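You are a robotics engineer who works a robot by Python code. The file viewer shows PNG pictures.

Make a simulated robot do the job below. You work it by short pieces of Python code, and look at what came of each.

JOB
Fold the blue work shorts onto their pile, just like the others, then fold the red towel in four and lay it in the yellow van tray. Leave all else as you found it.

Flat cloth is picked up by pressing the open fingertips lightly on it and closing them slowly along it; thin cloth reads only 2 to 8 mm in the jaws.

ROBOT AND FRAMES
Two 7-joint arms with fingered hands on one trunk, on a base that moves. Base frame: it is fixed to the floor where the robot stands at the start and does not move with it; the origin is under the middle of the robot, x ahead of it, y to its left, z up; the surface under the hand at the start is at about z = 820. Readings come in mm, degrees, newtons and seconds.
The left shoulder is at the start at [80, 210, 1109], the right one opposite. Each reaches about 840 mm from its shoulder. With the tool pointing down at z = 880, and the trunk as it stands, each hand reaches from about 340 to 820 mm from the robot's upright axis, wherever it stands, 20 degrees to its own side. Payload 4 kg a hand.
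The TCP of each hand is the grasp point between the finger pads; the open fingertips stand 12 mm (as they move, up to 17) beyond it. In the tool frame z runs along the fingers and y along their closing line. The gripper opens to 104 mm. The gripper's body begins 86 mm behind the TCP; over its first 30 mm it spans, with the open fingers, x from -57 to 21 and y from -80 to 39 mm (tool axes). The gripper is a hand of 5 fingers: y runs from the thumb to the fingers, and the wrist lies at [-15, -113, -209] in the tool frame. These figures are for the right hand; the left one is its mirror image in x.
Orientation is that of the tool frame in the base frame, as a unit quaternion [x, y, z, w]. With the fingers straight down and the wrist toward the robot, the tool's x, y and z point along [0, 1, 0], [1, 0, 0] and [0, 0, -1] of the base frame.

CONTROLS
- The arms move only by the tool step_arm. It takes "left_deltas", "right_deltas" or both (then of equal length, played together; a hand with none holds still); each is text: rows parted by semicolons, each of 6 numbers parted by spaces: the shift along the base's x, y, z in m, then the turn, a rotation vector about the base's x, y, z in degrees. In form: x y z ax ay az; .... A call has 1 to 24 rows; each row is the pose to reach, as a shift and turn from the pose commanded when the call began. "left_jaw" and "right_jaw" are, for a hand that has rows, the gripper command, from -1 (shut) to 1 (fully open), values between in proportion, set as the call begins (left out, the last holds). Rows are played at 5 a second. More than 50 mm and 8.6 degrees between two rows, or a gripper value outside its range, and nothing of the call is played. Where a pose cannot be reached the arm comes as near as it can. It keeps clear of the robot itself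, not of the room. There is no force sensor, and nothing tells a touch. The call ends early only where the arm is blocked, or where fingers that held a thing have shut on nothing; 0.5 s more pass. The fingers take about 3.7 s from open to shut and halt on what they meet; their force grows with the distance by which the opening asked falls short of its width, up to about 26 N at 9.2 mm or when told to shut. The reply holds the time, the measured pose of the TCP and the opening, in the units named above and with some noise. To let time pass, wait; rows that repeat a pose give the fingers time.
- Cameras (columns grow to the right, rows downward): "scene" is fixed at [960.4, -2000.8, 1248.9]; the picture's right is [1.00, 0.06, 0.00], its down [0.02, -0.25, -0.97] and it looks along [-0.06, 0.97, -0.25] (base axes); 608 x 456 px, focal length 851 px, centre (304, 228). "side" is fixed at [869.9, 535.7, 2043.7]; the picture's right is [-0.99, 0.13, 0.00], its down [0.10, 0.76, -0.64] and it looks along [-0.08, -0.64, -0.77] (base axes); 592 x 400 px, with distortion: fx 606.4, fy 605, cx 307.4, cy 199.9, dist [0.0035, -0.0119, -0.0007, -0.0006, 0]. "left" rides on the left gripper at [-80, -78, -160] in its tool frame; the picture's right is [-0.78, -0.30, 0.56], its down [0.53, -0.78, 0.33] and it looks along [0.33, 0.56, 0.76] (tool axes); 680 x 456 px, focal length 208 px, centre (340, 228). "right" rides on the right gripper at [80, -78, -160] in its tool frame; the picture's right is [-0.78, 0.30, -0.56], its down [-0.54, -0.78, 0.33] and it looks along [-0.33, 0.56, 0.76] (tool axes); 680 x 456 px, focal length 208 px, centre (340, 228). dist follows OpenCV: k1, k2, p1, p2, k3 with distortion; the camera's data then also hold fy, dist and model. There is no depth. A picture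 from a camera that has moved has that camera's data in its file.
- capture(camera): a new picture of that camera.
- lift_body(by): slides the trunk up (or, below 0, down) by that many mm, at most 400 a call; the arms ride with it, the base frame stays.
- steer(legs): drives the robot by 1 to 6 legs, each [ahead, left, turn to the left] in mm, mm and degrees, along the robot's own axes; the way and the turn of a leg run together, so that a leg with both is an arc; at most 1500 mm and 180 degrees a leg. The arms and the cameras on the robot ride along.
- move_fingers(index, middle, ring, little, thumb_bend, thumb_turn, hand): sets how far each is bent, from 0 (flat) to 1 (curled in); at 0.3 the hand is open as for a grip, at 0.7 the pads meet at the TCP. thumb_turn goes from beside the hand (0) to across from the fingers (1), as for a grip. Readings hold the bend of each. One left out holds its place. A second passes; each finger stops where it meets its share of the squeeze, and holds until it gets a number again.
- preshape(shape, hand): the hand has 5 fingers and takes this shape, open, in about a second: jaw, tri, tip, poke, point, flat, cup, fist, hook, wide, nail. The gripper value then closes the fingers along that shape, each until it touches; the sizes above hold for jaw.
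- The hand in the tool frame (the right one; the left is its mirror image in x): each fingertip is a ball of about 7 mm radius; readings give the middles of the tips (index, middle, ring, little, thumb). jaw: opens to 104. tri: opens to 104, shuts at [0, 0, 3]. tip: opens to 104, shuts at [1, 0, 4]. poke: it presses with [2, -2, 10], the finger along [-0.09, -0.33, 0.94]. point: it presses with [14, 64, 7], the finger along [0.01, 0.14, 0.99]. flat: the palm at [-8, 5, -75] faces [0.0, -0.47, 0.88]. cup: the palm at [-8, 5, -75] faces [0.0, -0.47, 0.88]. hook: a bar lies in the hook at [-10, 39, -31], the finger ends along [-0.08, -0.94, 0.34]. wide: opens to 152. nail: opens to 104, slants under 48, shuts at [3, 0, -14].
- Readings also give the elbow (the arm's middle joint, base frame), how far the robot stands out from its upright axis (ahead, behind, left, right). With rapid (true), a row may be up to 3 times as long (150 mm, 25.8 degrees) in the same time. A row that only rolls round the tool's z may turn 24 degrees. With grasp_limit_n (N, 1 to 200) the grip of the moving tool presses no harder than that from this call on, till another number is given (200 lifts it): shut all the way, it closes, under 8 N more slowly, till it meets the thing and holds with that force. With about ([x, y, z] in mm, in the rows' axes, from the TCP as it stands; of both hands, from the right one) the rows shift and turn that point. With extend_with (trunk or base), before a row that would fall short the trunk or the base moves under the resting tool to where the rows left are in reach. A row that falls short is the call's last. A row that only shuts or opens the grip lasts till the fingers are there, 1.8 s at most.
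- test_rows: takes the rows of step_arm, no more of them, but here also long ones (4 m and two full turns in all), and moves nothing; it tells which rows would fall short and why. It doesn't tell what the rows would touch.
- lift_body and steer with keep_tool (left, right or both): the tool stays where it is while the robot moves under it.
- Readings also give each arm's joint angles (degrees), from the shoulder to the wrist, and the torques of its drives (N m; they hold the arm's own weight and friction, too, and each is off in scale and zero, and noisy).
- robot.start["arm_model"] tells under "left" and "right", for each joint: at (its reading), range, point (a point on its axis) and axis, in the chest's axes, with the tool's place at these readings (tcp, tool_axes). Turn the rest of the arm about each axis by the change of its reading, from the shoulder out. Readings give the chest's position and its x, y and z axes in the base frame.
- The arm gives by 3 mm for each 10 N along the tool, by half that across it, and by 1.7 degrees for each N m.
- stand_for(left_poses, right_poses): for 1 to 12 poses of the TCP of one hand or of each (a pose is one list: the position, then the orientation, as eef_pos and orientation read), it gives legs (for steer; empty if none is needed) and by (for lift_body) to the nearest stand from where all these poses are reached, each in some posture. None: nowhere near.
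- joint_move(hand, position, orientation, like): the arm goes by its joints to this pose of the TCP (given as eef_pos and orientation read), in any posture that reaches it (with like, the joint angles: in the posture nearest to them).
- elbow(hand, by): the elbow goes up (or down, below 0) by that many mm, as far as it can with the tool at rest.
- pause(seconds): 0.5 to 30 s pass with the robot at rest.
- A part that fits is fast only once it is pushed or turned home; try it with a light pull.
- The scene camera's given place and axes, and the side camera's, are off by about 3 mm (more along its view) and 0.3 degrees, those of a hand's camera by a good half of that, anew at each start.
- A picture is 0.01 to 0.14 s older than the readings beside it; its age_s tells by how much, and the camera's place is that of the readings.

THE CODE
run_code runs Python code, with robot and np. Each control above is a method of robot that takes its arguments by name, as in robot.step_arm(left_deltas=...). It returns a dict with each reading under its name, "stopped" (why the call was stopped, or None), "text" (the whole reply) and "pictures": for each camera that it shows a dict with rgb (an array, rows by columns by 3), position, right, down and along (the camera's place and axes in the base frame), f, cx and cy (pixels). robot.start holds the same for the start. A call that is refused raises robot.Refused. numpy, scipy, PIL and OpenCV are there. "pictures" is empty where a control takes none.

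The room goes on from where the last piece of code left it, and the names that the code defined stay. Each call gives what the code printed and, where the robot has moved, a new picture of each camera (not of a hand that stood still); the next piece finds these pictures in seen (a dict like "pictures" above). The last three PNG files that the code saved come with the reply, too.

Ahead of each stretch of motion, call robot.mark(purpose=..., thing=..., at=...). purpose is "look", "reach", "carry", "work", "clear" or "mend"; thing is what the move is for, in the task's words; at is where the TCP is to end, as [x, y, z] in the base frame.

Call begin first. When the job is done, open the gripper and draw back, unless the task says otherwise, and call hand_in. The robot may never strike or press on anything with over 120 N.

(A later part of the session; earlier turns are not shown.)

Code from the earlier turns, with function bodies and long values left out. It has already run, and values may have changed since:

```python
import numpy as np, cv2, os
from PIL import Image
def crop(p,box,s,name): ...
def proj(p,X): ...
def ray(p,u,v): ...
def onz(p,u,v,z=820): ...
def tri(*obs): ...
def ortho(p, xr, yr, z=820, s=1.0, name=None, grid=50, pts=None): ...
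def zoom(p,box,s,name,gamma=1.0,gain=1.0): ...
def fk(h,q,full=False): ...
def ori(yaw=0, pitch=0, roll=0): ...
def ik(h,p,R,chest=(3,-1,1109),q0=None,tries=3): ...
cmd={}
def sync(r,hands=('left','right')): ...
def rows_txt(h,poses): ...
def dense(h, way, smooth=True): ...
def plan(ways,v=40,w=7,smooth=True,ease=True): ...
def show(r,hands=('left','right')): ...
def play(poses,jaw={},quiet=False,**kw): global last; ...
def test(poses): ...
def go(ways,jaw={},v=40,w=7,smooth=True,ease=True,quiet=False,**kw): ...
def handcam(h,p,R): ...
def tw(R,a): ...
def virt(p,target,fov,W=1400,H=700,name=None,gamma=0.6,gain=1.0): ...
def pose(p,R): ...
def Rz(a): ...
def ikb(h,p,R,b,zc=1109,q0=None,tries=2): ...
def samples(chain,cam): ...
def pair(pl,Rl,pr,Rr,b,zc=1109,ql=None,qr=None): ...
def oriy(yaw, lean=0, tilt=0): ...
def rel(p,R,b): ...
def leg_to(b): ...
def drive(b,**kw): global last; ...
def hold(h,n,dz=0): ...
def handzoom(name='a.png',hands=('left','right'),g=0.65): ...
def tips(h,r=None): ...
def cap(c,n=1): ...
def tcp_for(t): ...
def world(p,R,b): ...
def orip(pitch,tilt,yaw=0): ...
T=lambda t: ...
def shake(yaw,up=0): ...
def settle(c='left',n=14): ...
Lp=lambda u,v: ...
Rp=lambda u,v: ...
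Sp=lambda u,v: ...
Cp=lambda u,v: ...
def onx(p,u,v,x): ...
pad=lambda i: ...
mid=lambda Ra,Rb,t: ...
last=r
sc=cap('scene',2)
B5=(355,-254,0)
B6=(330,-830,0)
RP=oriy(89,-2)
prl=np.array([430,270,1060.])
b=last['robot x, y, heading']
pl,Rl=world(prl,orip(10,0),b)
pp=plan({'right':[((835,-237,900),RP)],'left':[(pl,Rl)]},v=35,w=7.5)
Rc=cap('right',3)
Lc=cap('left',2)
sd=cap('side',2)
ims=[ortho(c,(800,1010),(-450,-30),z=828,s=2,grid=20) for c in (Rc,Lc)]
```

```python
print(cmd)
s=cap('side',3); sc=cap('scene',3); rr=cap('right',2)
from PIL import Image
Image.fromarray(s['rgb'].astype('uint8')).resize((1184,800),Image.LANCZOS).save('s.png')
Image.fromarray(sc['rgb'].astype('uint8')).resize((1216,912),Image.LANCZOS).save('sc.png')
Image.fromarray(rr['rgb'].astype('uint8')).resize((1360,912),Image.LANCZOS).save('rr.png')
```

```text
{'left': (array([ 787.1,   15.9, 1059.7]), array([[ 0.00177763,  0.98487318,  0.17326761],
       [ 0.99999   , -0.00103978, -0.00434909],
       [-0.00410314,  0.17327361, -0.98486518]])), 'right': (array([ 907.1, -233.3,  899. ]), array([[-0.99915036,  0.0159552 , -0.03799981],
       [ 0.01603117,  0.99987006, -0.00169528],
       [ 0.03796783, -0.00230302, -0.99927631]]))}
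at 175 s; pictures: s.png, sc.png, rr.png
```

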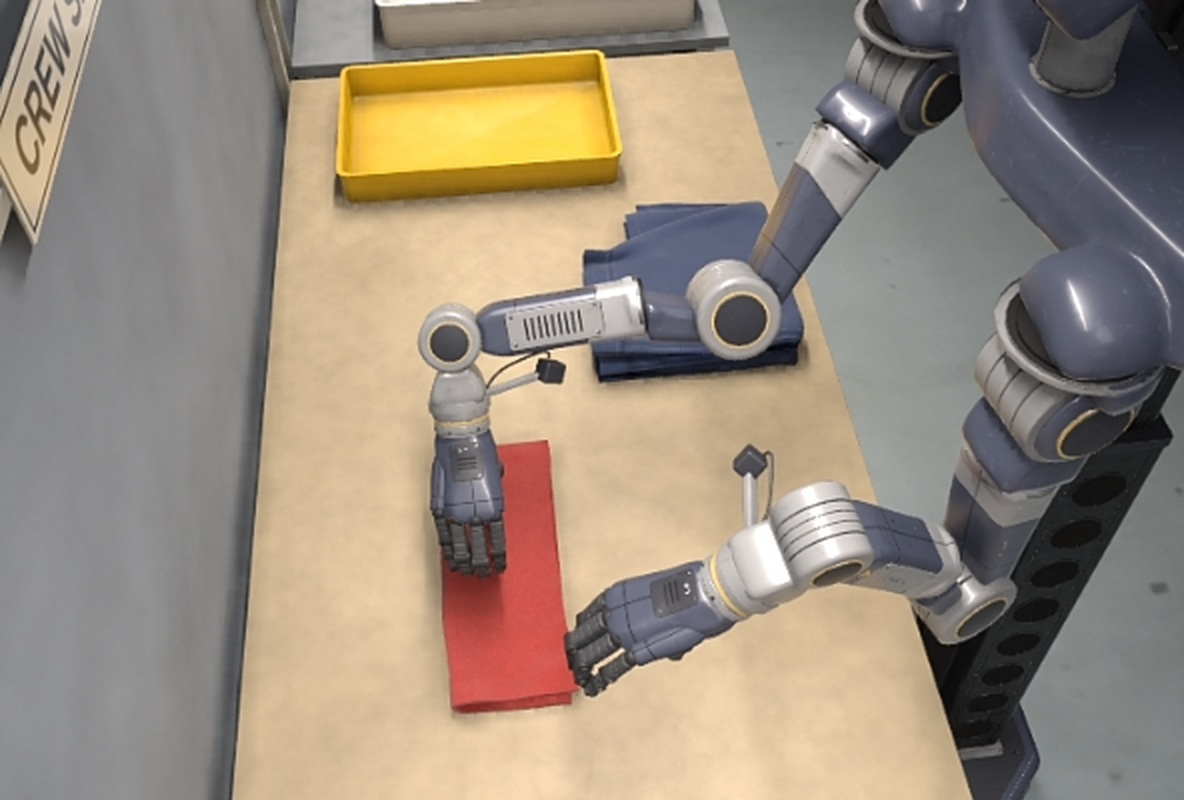

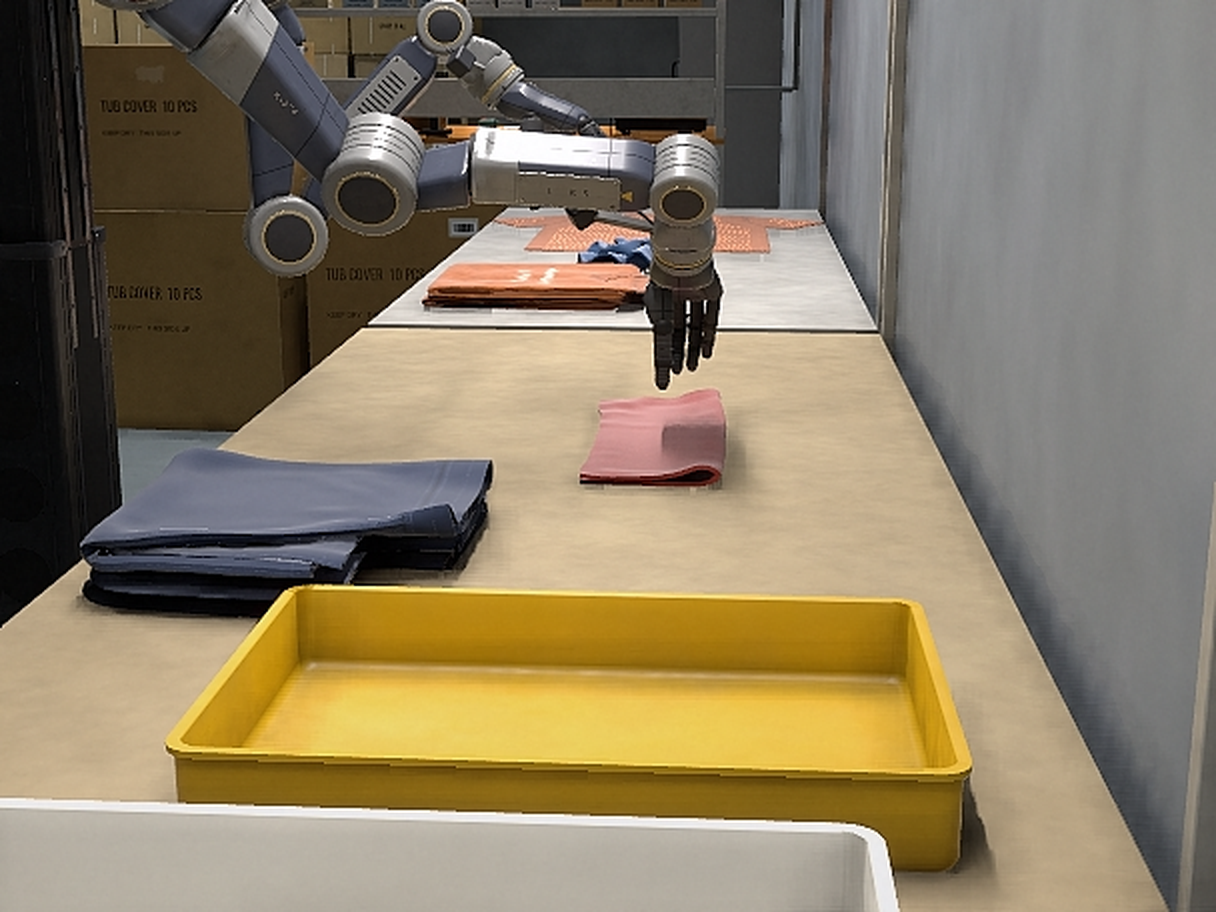

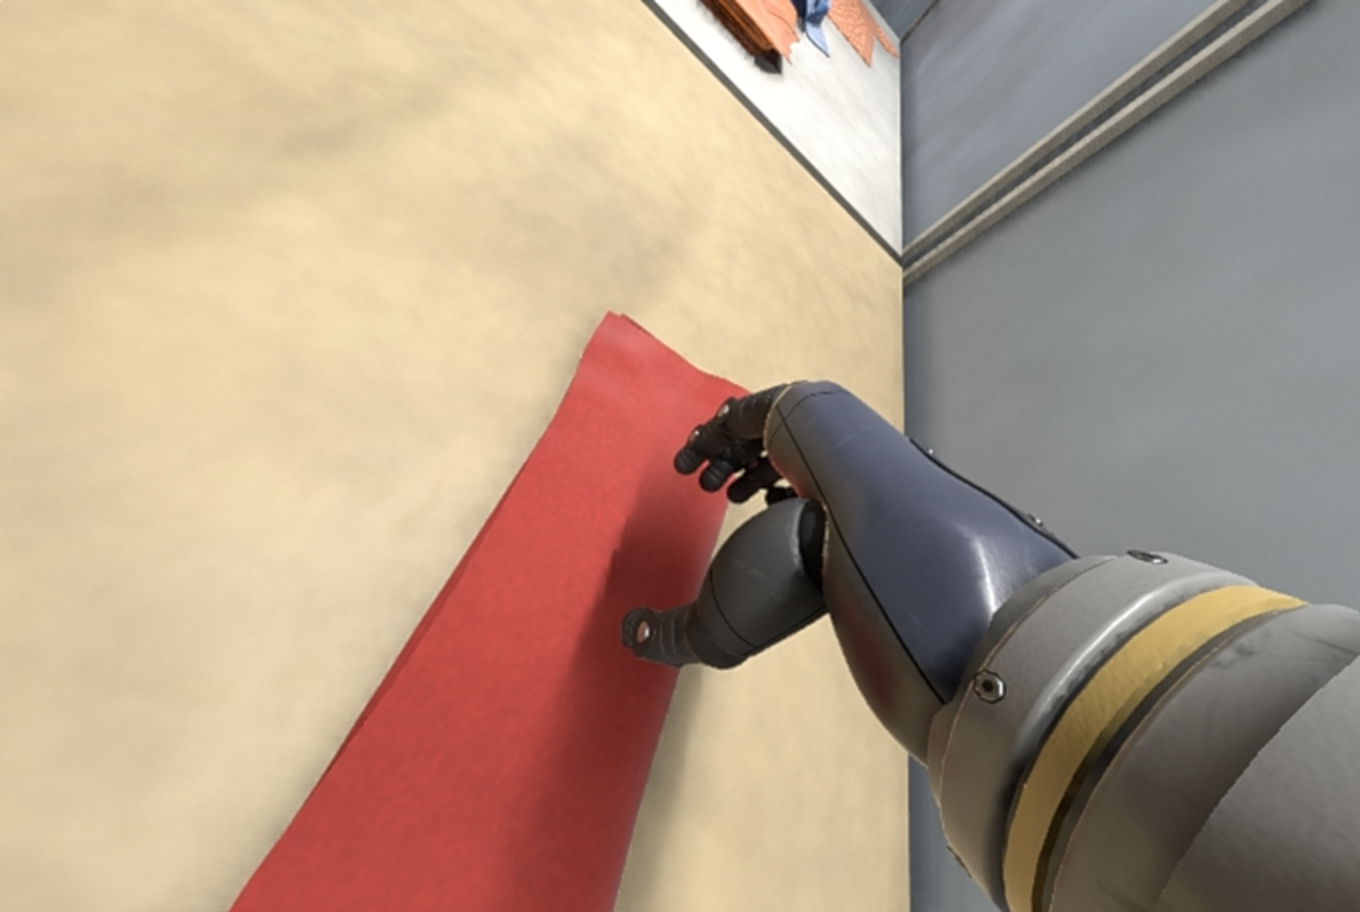

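```python
robot.mark(purpose='reach',thing='red towel',at=[904,-237,833])
r=go({'right':[(np.array([904,-237,850.]),RP),(np.array([904,-237,833.]),RP)]},v=20)
print(np.round(tips('right'),1))
sc=cap('scene',3); rr=cap('right',2)
zoom(sc,(270,160,400,260),8,'sc.png')
zoom(rr,(200,120,480,400),4,'rr.png')
```

```text
t 176.2 stopped None
  right [ 903.1 -236.9  836.4] cmd [ 904. -237.  833.] dR [ 0.1 -0.1  0.1] open 66.5 elbow [629.0, -364.0, 1110.0] q [-23.6, 49.2, 39.6, 30.3, 8.5, -76.0, -94.5]
  base [353.2, -251.4, -0.0] chest [356.4, -251.9, 1317.5]
[[ 897.4 -196.6  832.7]
 [ 914.7 -196.6  833.2]
 [ 932.5 -197.1  835.3]
 [ 947.1 -194.5  847.2]
 [ 902.4 -279.   832.7]]
at 176 s; pictures: scene, right, side, sc.png, rr.png
```

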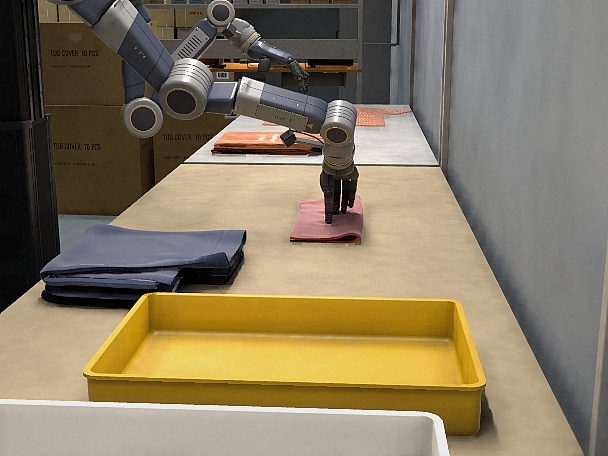

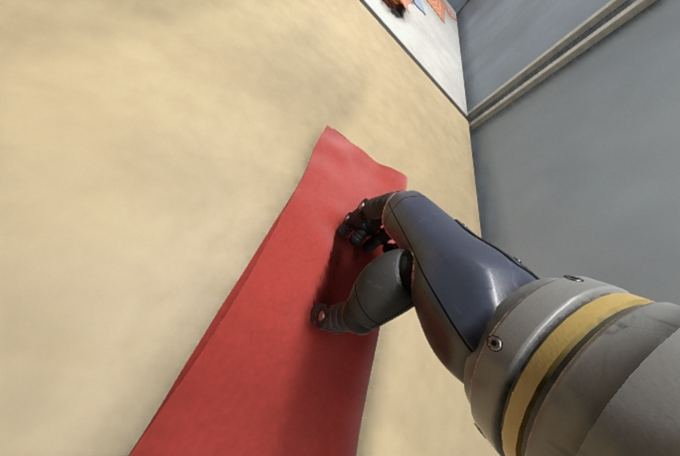

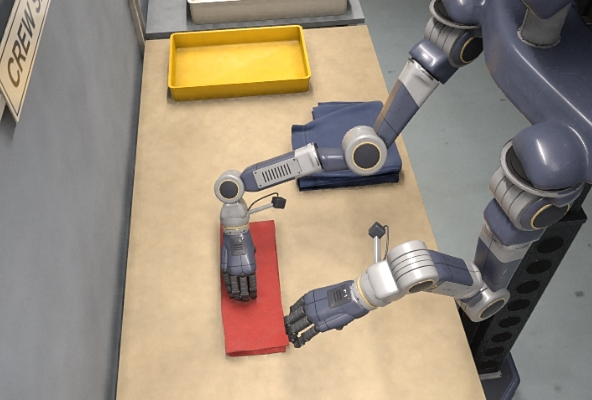

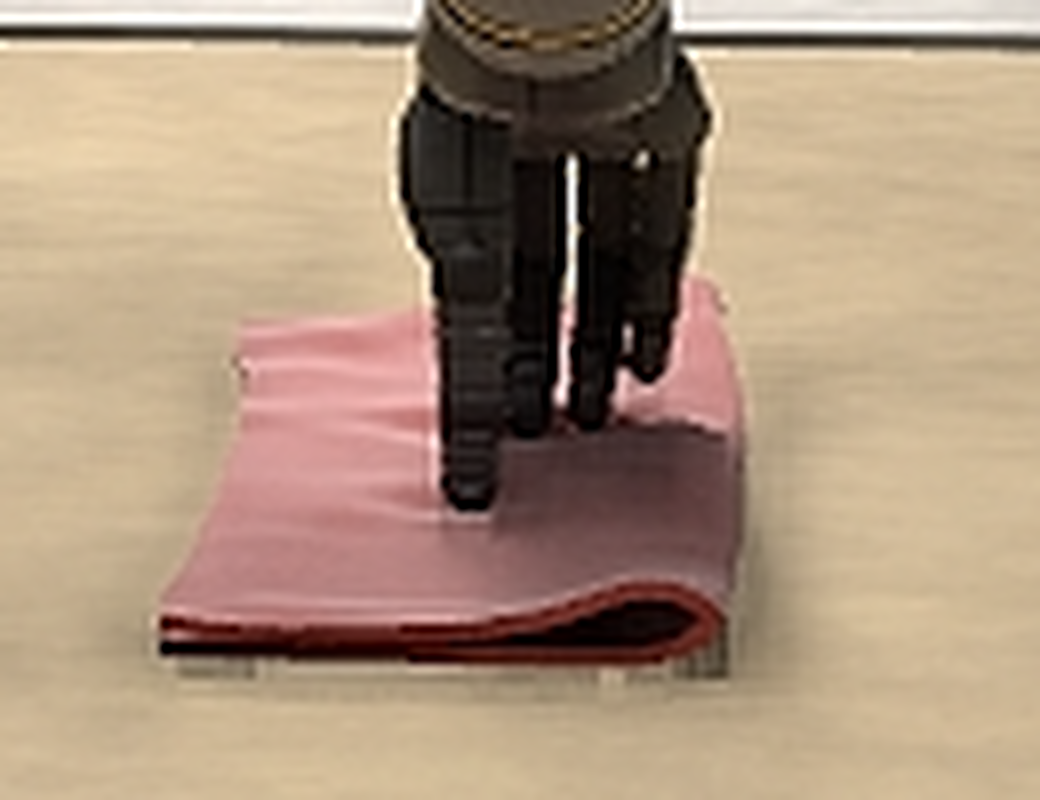

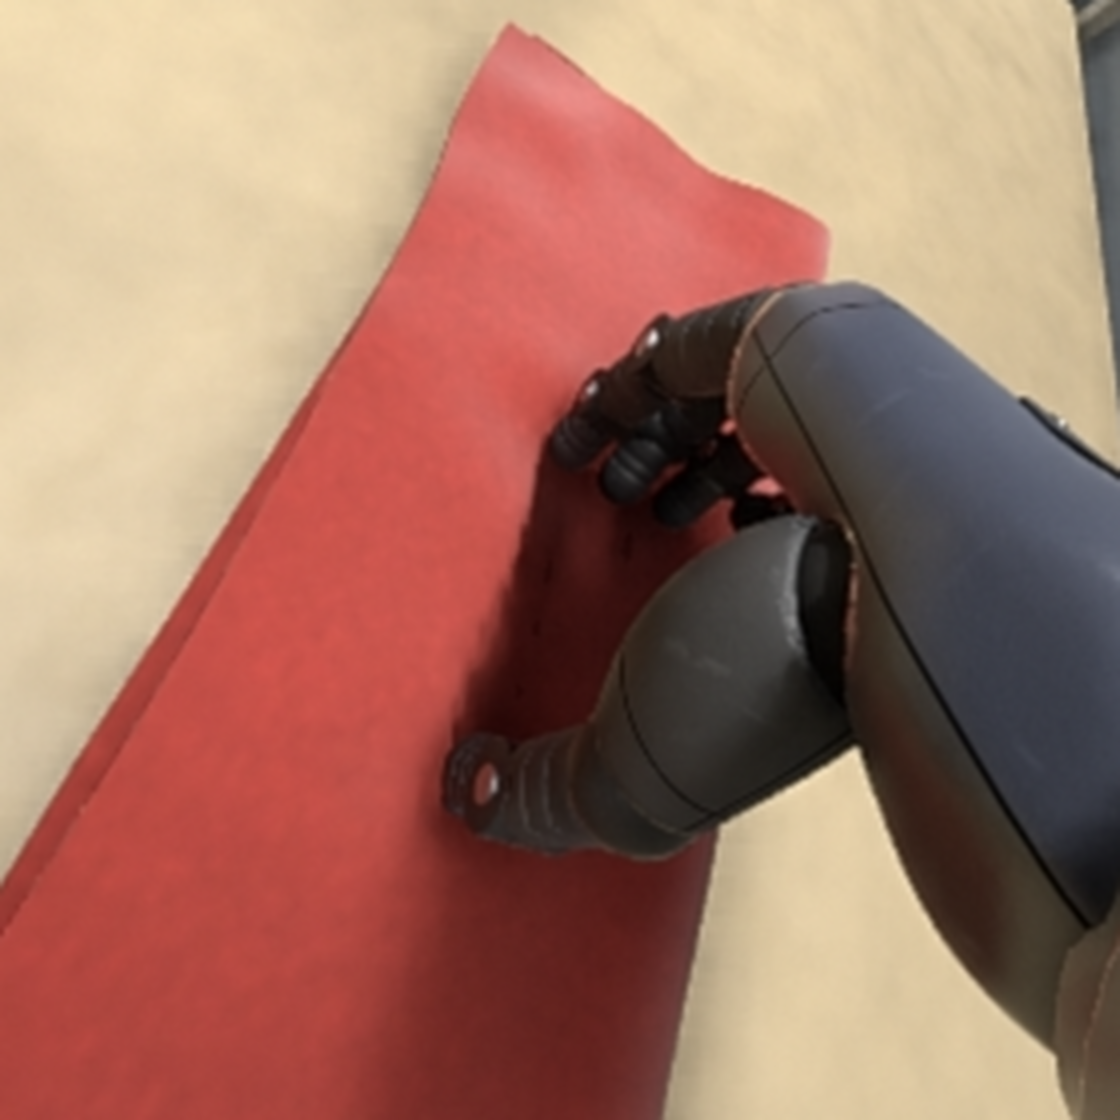

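```python
r=play({'right':hold('right',12)},jaw={'right':-1})
print(np.round(tips('right'),1))
sc=cap('scene',3); rr=cap('right',2); s=cap('side',3)
zoom(sc,(270,160,400,260),8,'sc.png')
zoom(rr,(170,100,480,440),3.4,'rr.png')
zoom(s,(190,200,320,370),6,'s.png')
```

```text
t 181.7 stopped None
  right [ 904.6 -236.6  837.8] cmd [ 904. -237.  833.] dR [ 0.2 -0.2 -0. ] open 0.0 elbow [629.0, -363.0, 1110.0] q [-23.7, 49.2, 39.6, 30.6, 8.5, -76.1, -94.4]
  base [353.3, -251.4, -0.0] chest [357.0, -251.8, 1317.4]
[[ 897.8 -233.   834.5]
 [ 911.4 -233.5  833.5]
 [ 933.5 -235.8  835.9]
 [ 948.3 -235.3  848.1]
 [ 903.  -253.   834.6]]
at 182 s; pictures: scene, right, side, sc.png, rr.png, s.png
```

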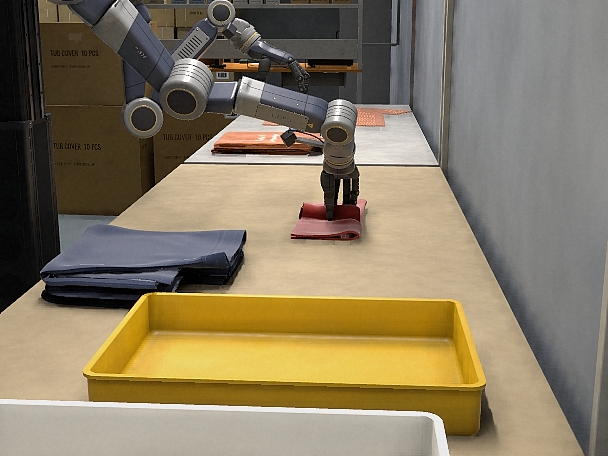

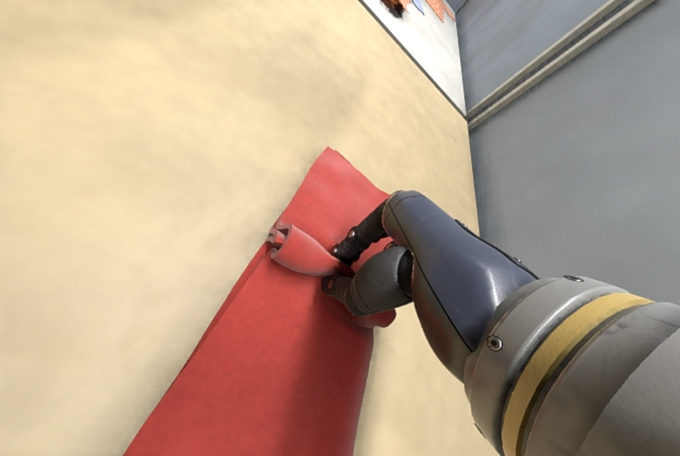

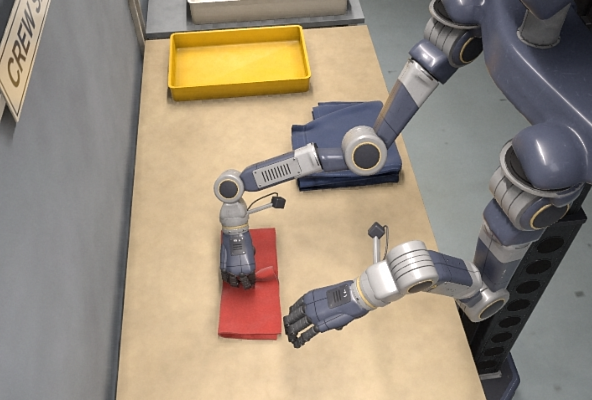

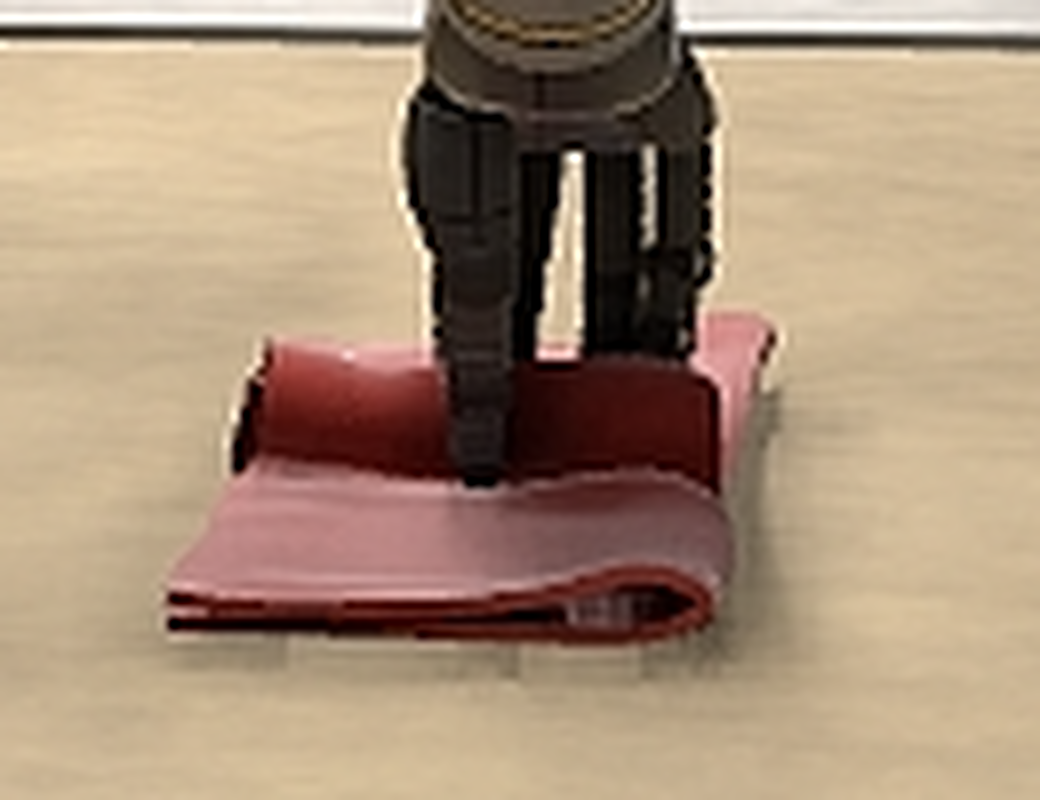

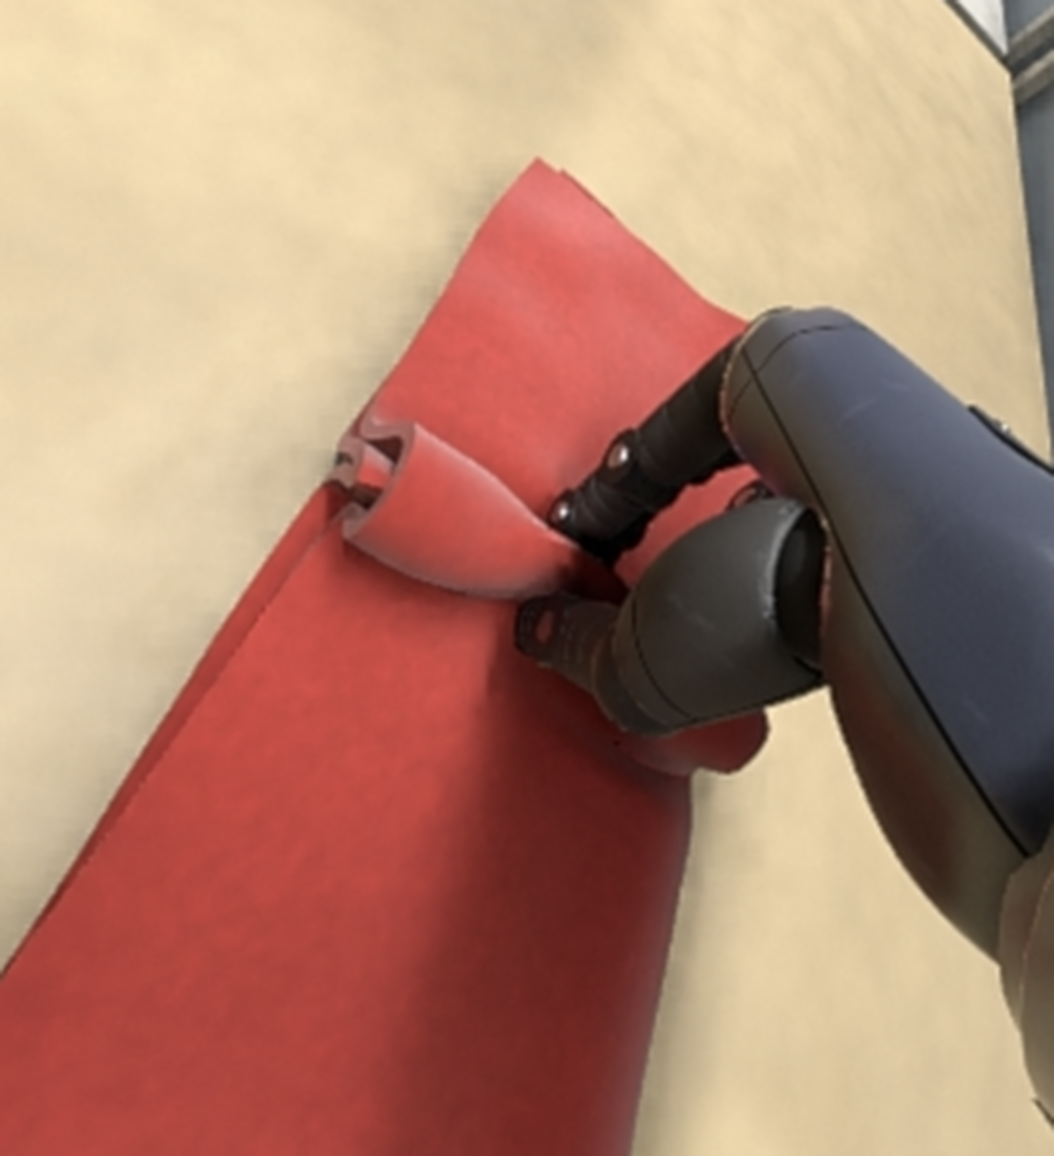

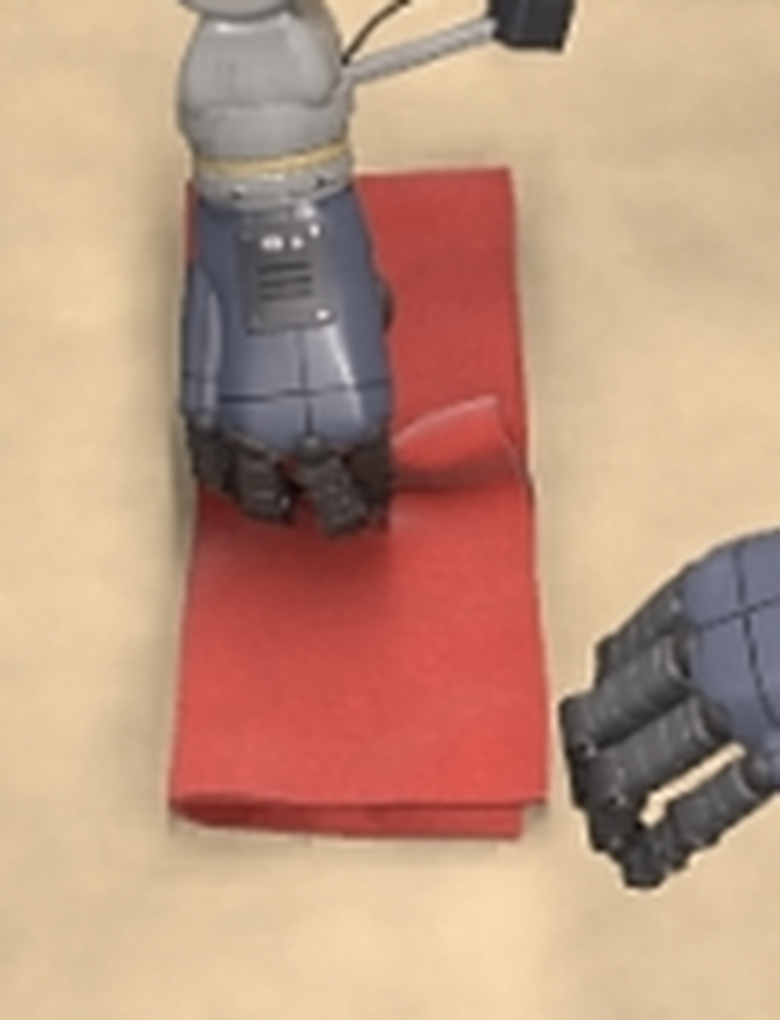

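```python
robot.mark(purpose='work',thing='red towel',at=[904,-242,1060])
r=go({'right':[(np.array([904,-240,860.]),RP),(np.array([904,-242,930.]),RP)]},v=16)
print(np.round(tips('right'),1))
sc=cap('scene',3); rr=cap('right',2); s=cap('side',3)
zoom(sc,(270,140,400,260),8,'sc.png')
zoom(rr,(170,100,480,440),3.4,'rr.png')
zoom(s,(190,200,320,370),6,'s.png')
```

```text
t 183.7 stopped None
  right [ 903.2 -241.5  930.8] cmd [ 904. -242.  930.] dR [ 0.  -0.1  0.1] open 0.0 elbow [622.0, -344.0, 1113.0] q [-29.0, 50.1, 40.1, 49.7, 7.5, -92.7, -87.4]
  base [353.3, -251.4, -0.0] chest [357.9, -251.7, 1317.3]
[[ 896.3 -237.9  927.5]
 [ 910.  -238.4  926.5]
 [ 932.1 -240.7  928.8]
 [ 946.9 -240.1  941. ]
 [ 901.5 -256.4  927.9]]
at 184 s; pictures: scene, right, side, sc.png, rr.png, s.png
```

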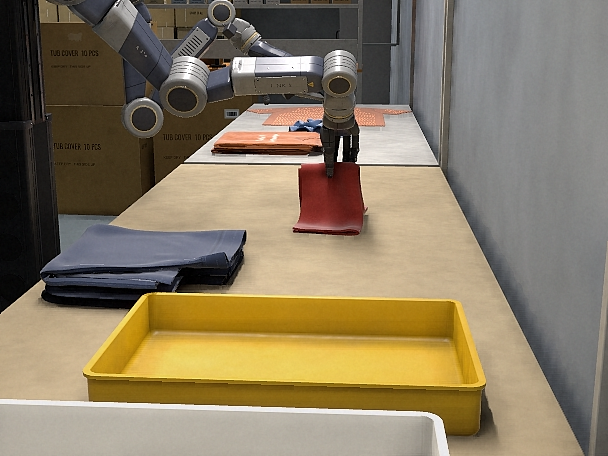

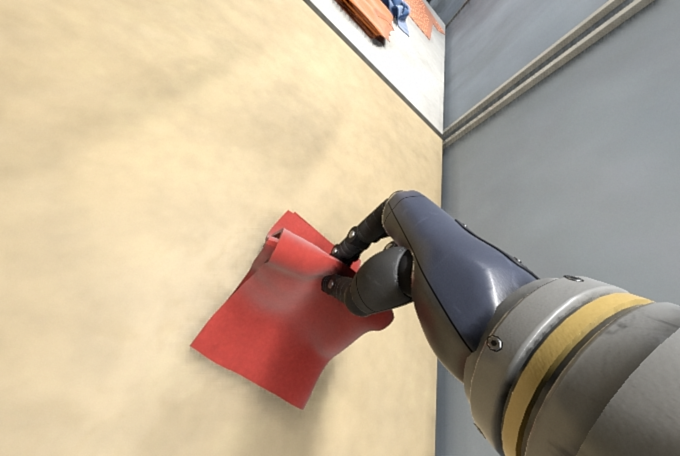

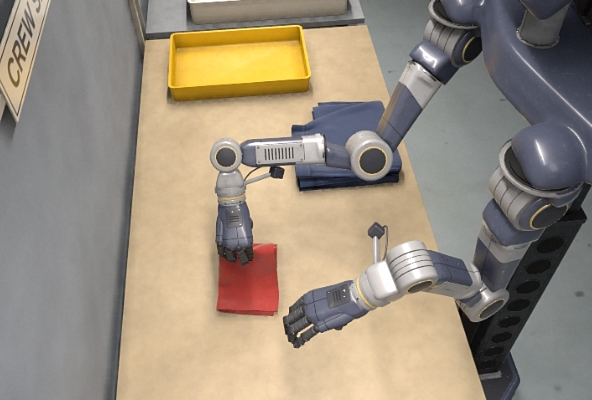

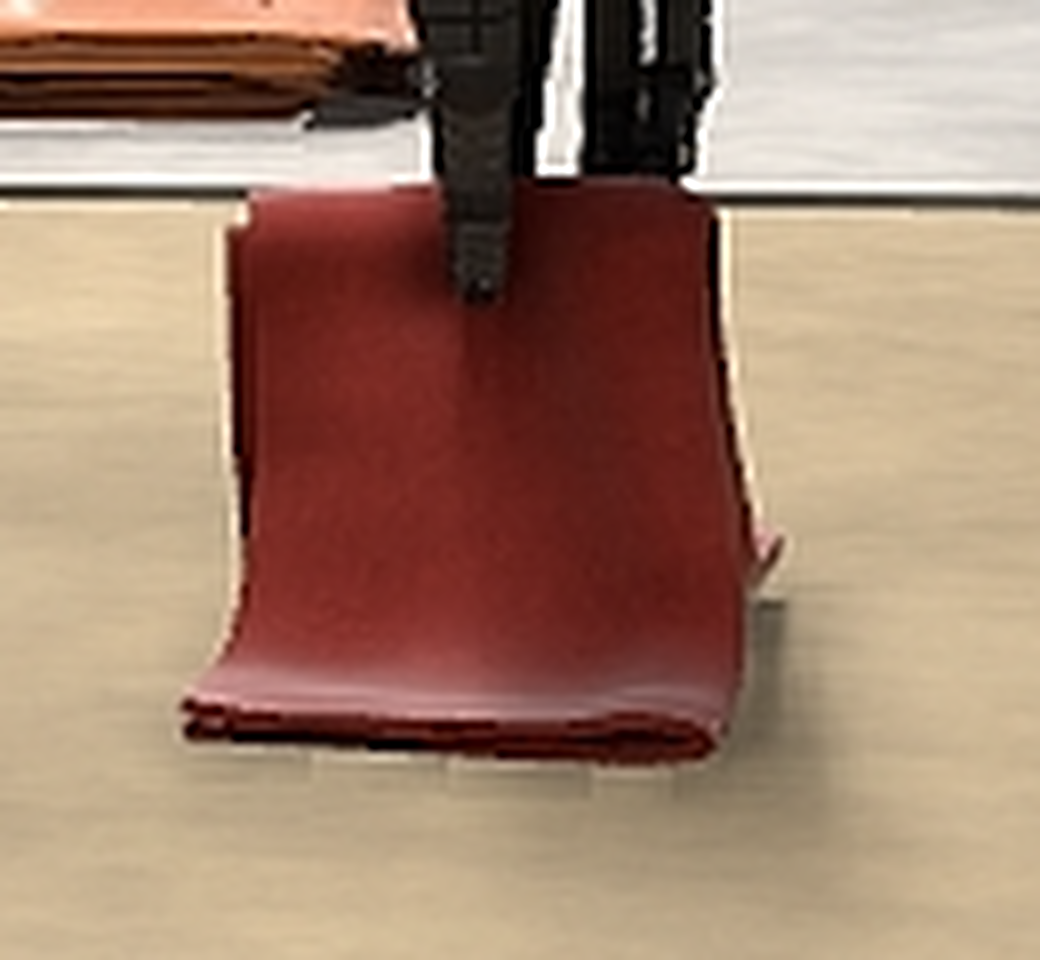

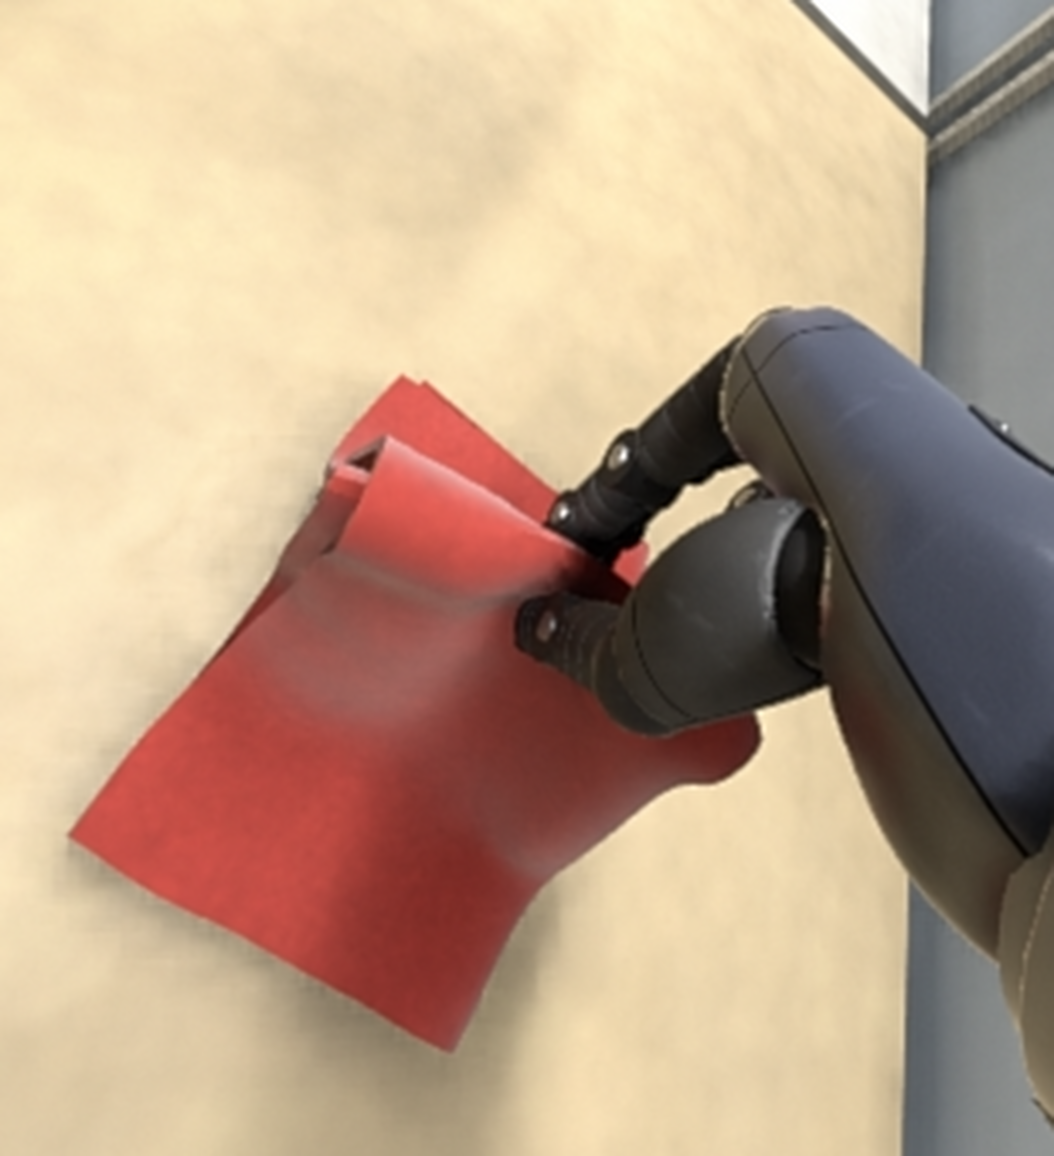

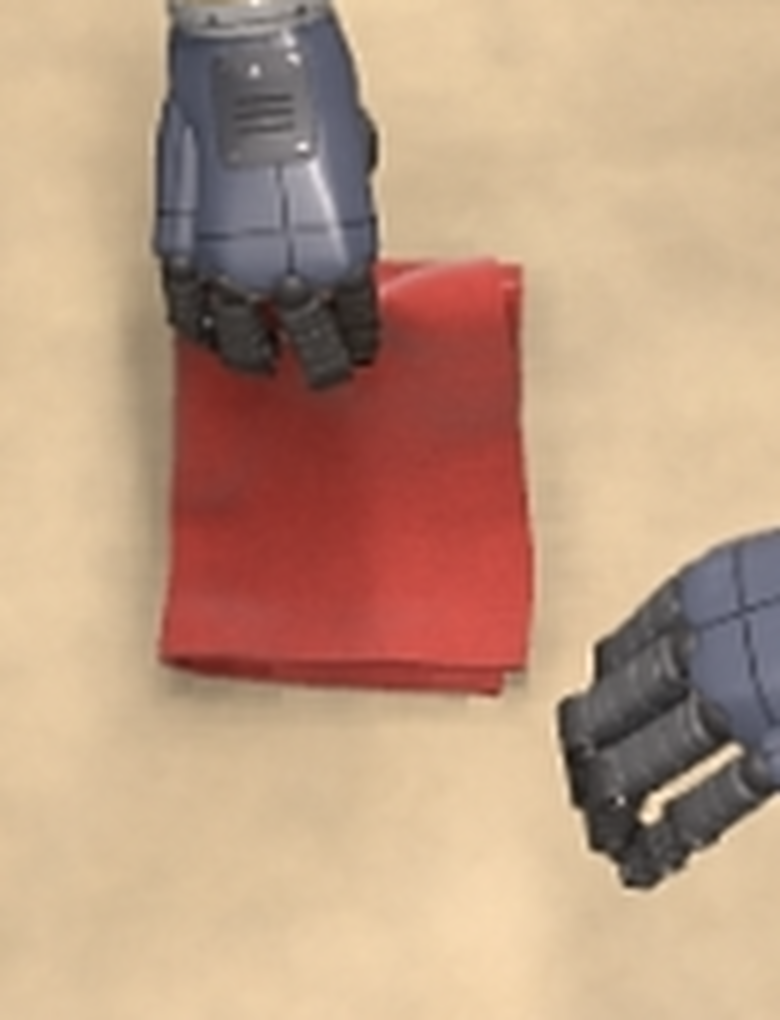

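```python
RC=orip(8,0)
pl=plan({'right':[(np.array([904,-244,985.]),RP),(np.array([912,-262,1030.]),mid(RP,RC,0.15)),(np.array([950,-360,1075.]),mid(RP,RC,0.6)),(np.array([990,-465,1085.]),RC)]},v=25,w=6)
print(len(pl['right']))
t=test(pl)
print(robot.start['arm_model']['right'] if False else [ (j['range']) for j in robot.start['arm_model']['right']['joints']] if 'joints' in robot.start['arm_model']['right'] else robot.start['arm_model']['right'].keys())
print(last['text'])
```

```text
19
every row is in reach
right fingertips at the last pose, as now bent (base frame): [[993.0, -459.0, 1082.0], [993.0, -472.0, 1082.0], [990.0, -493.0, 1085.0], [989.0, -508.0, 1098.0], [975.0, -464.0, 1080.0]]
dict_keys(['at', 'range', 'point', 'axis', 'slides', 'tcp', 'tool_axes'])
time: 183.7
left_eef_pos: [786.0, 16.2, 1059.9]
left_orientation: [0.705, 0.704, 0.06, 0.064]
left_opening: 68.5
left_shape: jaw
left_bend: [0.44, 0.44, 0.44, 0.46, 0.44, 0.99]
left_fingertips: [[-5.8, 40.8, 4.2], [11.5, 41.3, 4.3], [27.6, 40.8, -0.3], [42.9, 41.4, -12.6], [0.0, -41.9, 3.4]]
left_joint angles: [11.5, 7.6, 9.1, 128.5, 14.3, -90.9, -14.9]
left_joint torques: [-0.19, 5.12, -0.26, 4.16, 0.32, 1.13, -0.29]
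left_elbow: [455.0, -42.0, 1017.0]
right_eef_pos: [903.2, -241.5, 930.8]
right_orientation: [0.008, 1.0, 0.0, -0.017]
right_opening: 0.0
right_shape: jaw
right_bend: [0.7, 0.71, 0.71, 0.72, 0.65, 1.0]
right_fingertips: [[6.8, 3.5, 3.5], [-6.9, 3.2, 4.1], [-28.9, 1.3, 1.0], [-43.3, 2.1, -11.7], [1.4, -14.9, 3.0]]
right_joint angles: [-29.0, 50.1, 40.1, 49.7, 7.5, -92.7, -87.4]
right_joint torques: [0.61, 14.36, -0.3, 3.76, 0.63, -0.16, 0.11]
right_elbow: [622.0, -344.0, 1113.0]
right joints allow a turn about the tool's z of: [180.0, -30.0]
trunk travel left (down, up): [-692.0, 148.0]
robot x, y, heading: [353.3, -251.4, -0.0]
stands out: [620.0, 270.0, 330.0, 300.0]
chest position: [357.9, -251.7, 1317.3]
chest axes: [[1.0, 0.0017, -0.0024], [-0.0017, 1.0, -0.0008], [0.0024, 0.0008, 1.0]]
at 184 s; pictures: scene, side
```

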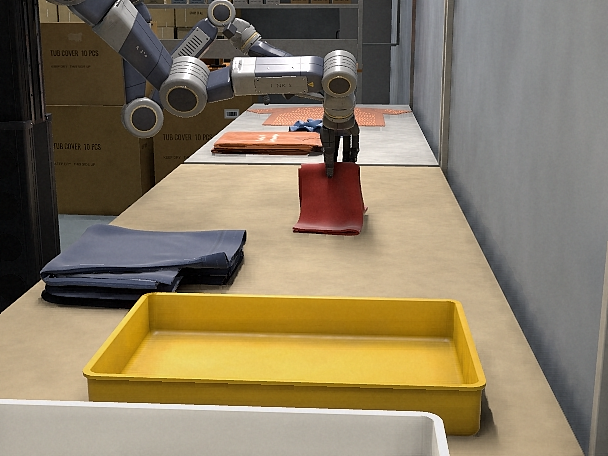

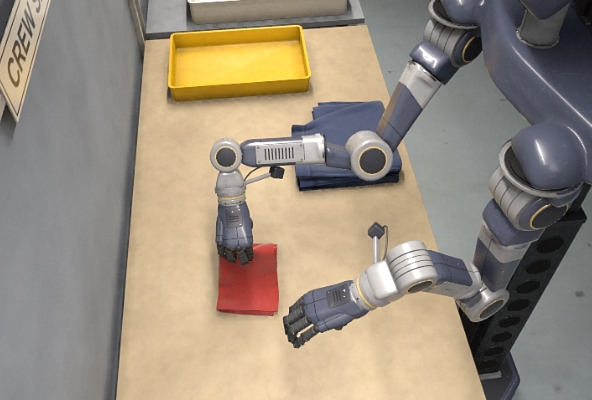

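```python
robot.mark(purpose='carry',thing='red towel',at=[990,-465,1085])
r=play(pl)
sc=cap('scene',3); rr=cap('right',2); s=cap('side',3)
zoom(sc,(280,60,440,240),6,'sc.png')
zoom(rr,(170,100,480,440),3.4,'rr.png')
zoom(s,(150,110,300,290),5,'s.png')
```

```text
t 188.3 stopped None
  right [ 988.8 -465.7 1085.2] cmd [ 990. -465. 1085.] dR [-0.3 -0.1  0.2] open 0.0 elbow [629.0, -338.0, 1123.9] q [-28.9, 52.5, 49.7, 86.1, -21.6, -78.0, -27.7]
  base [353.3, -251.4, -0.0] chest [357.9, -252.3, 1316.4]
at 190 s; pictures: scene, right, side, sc.png, rr.png, s.png
```

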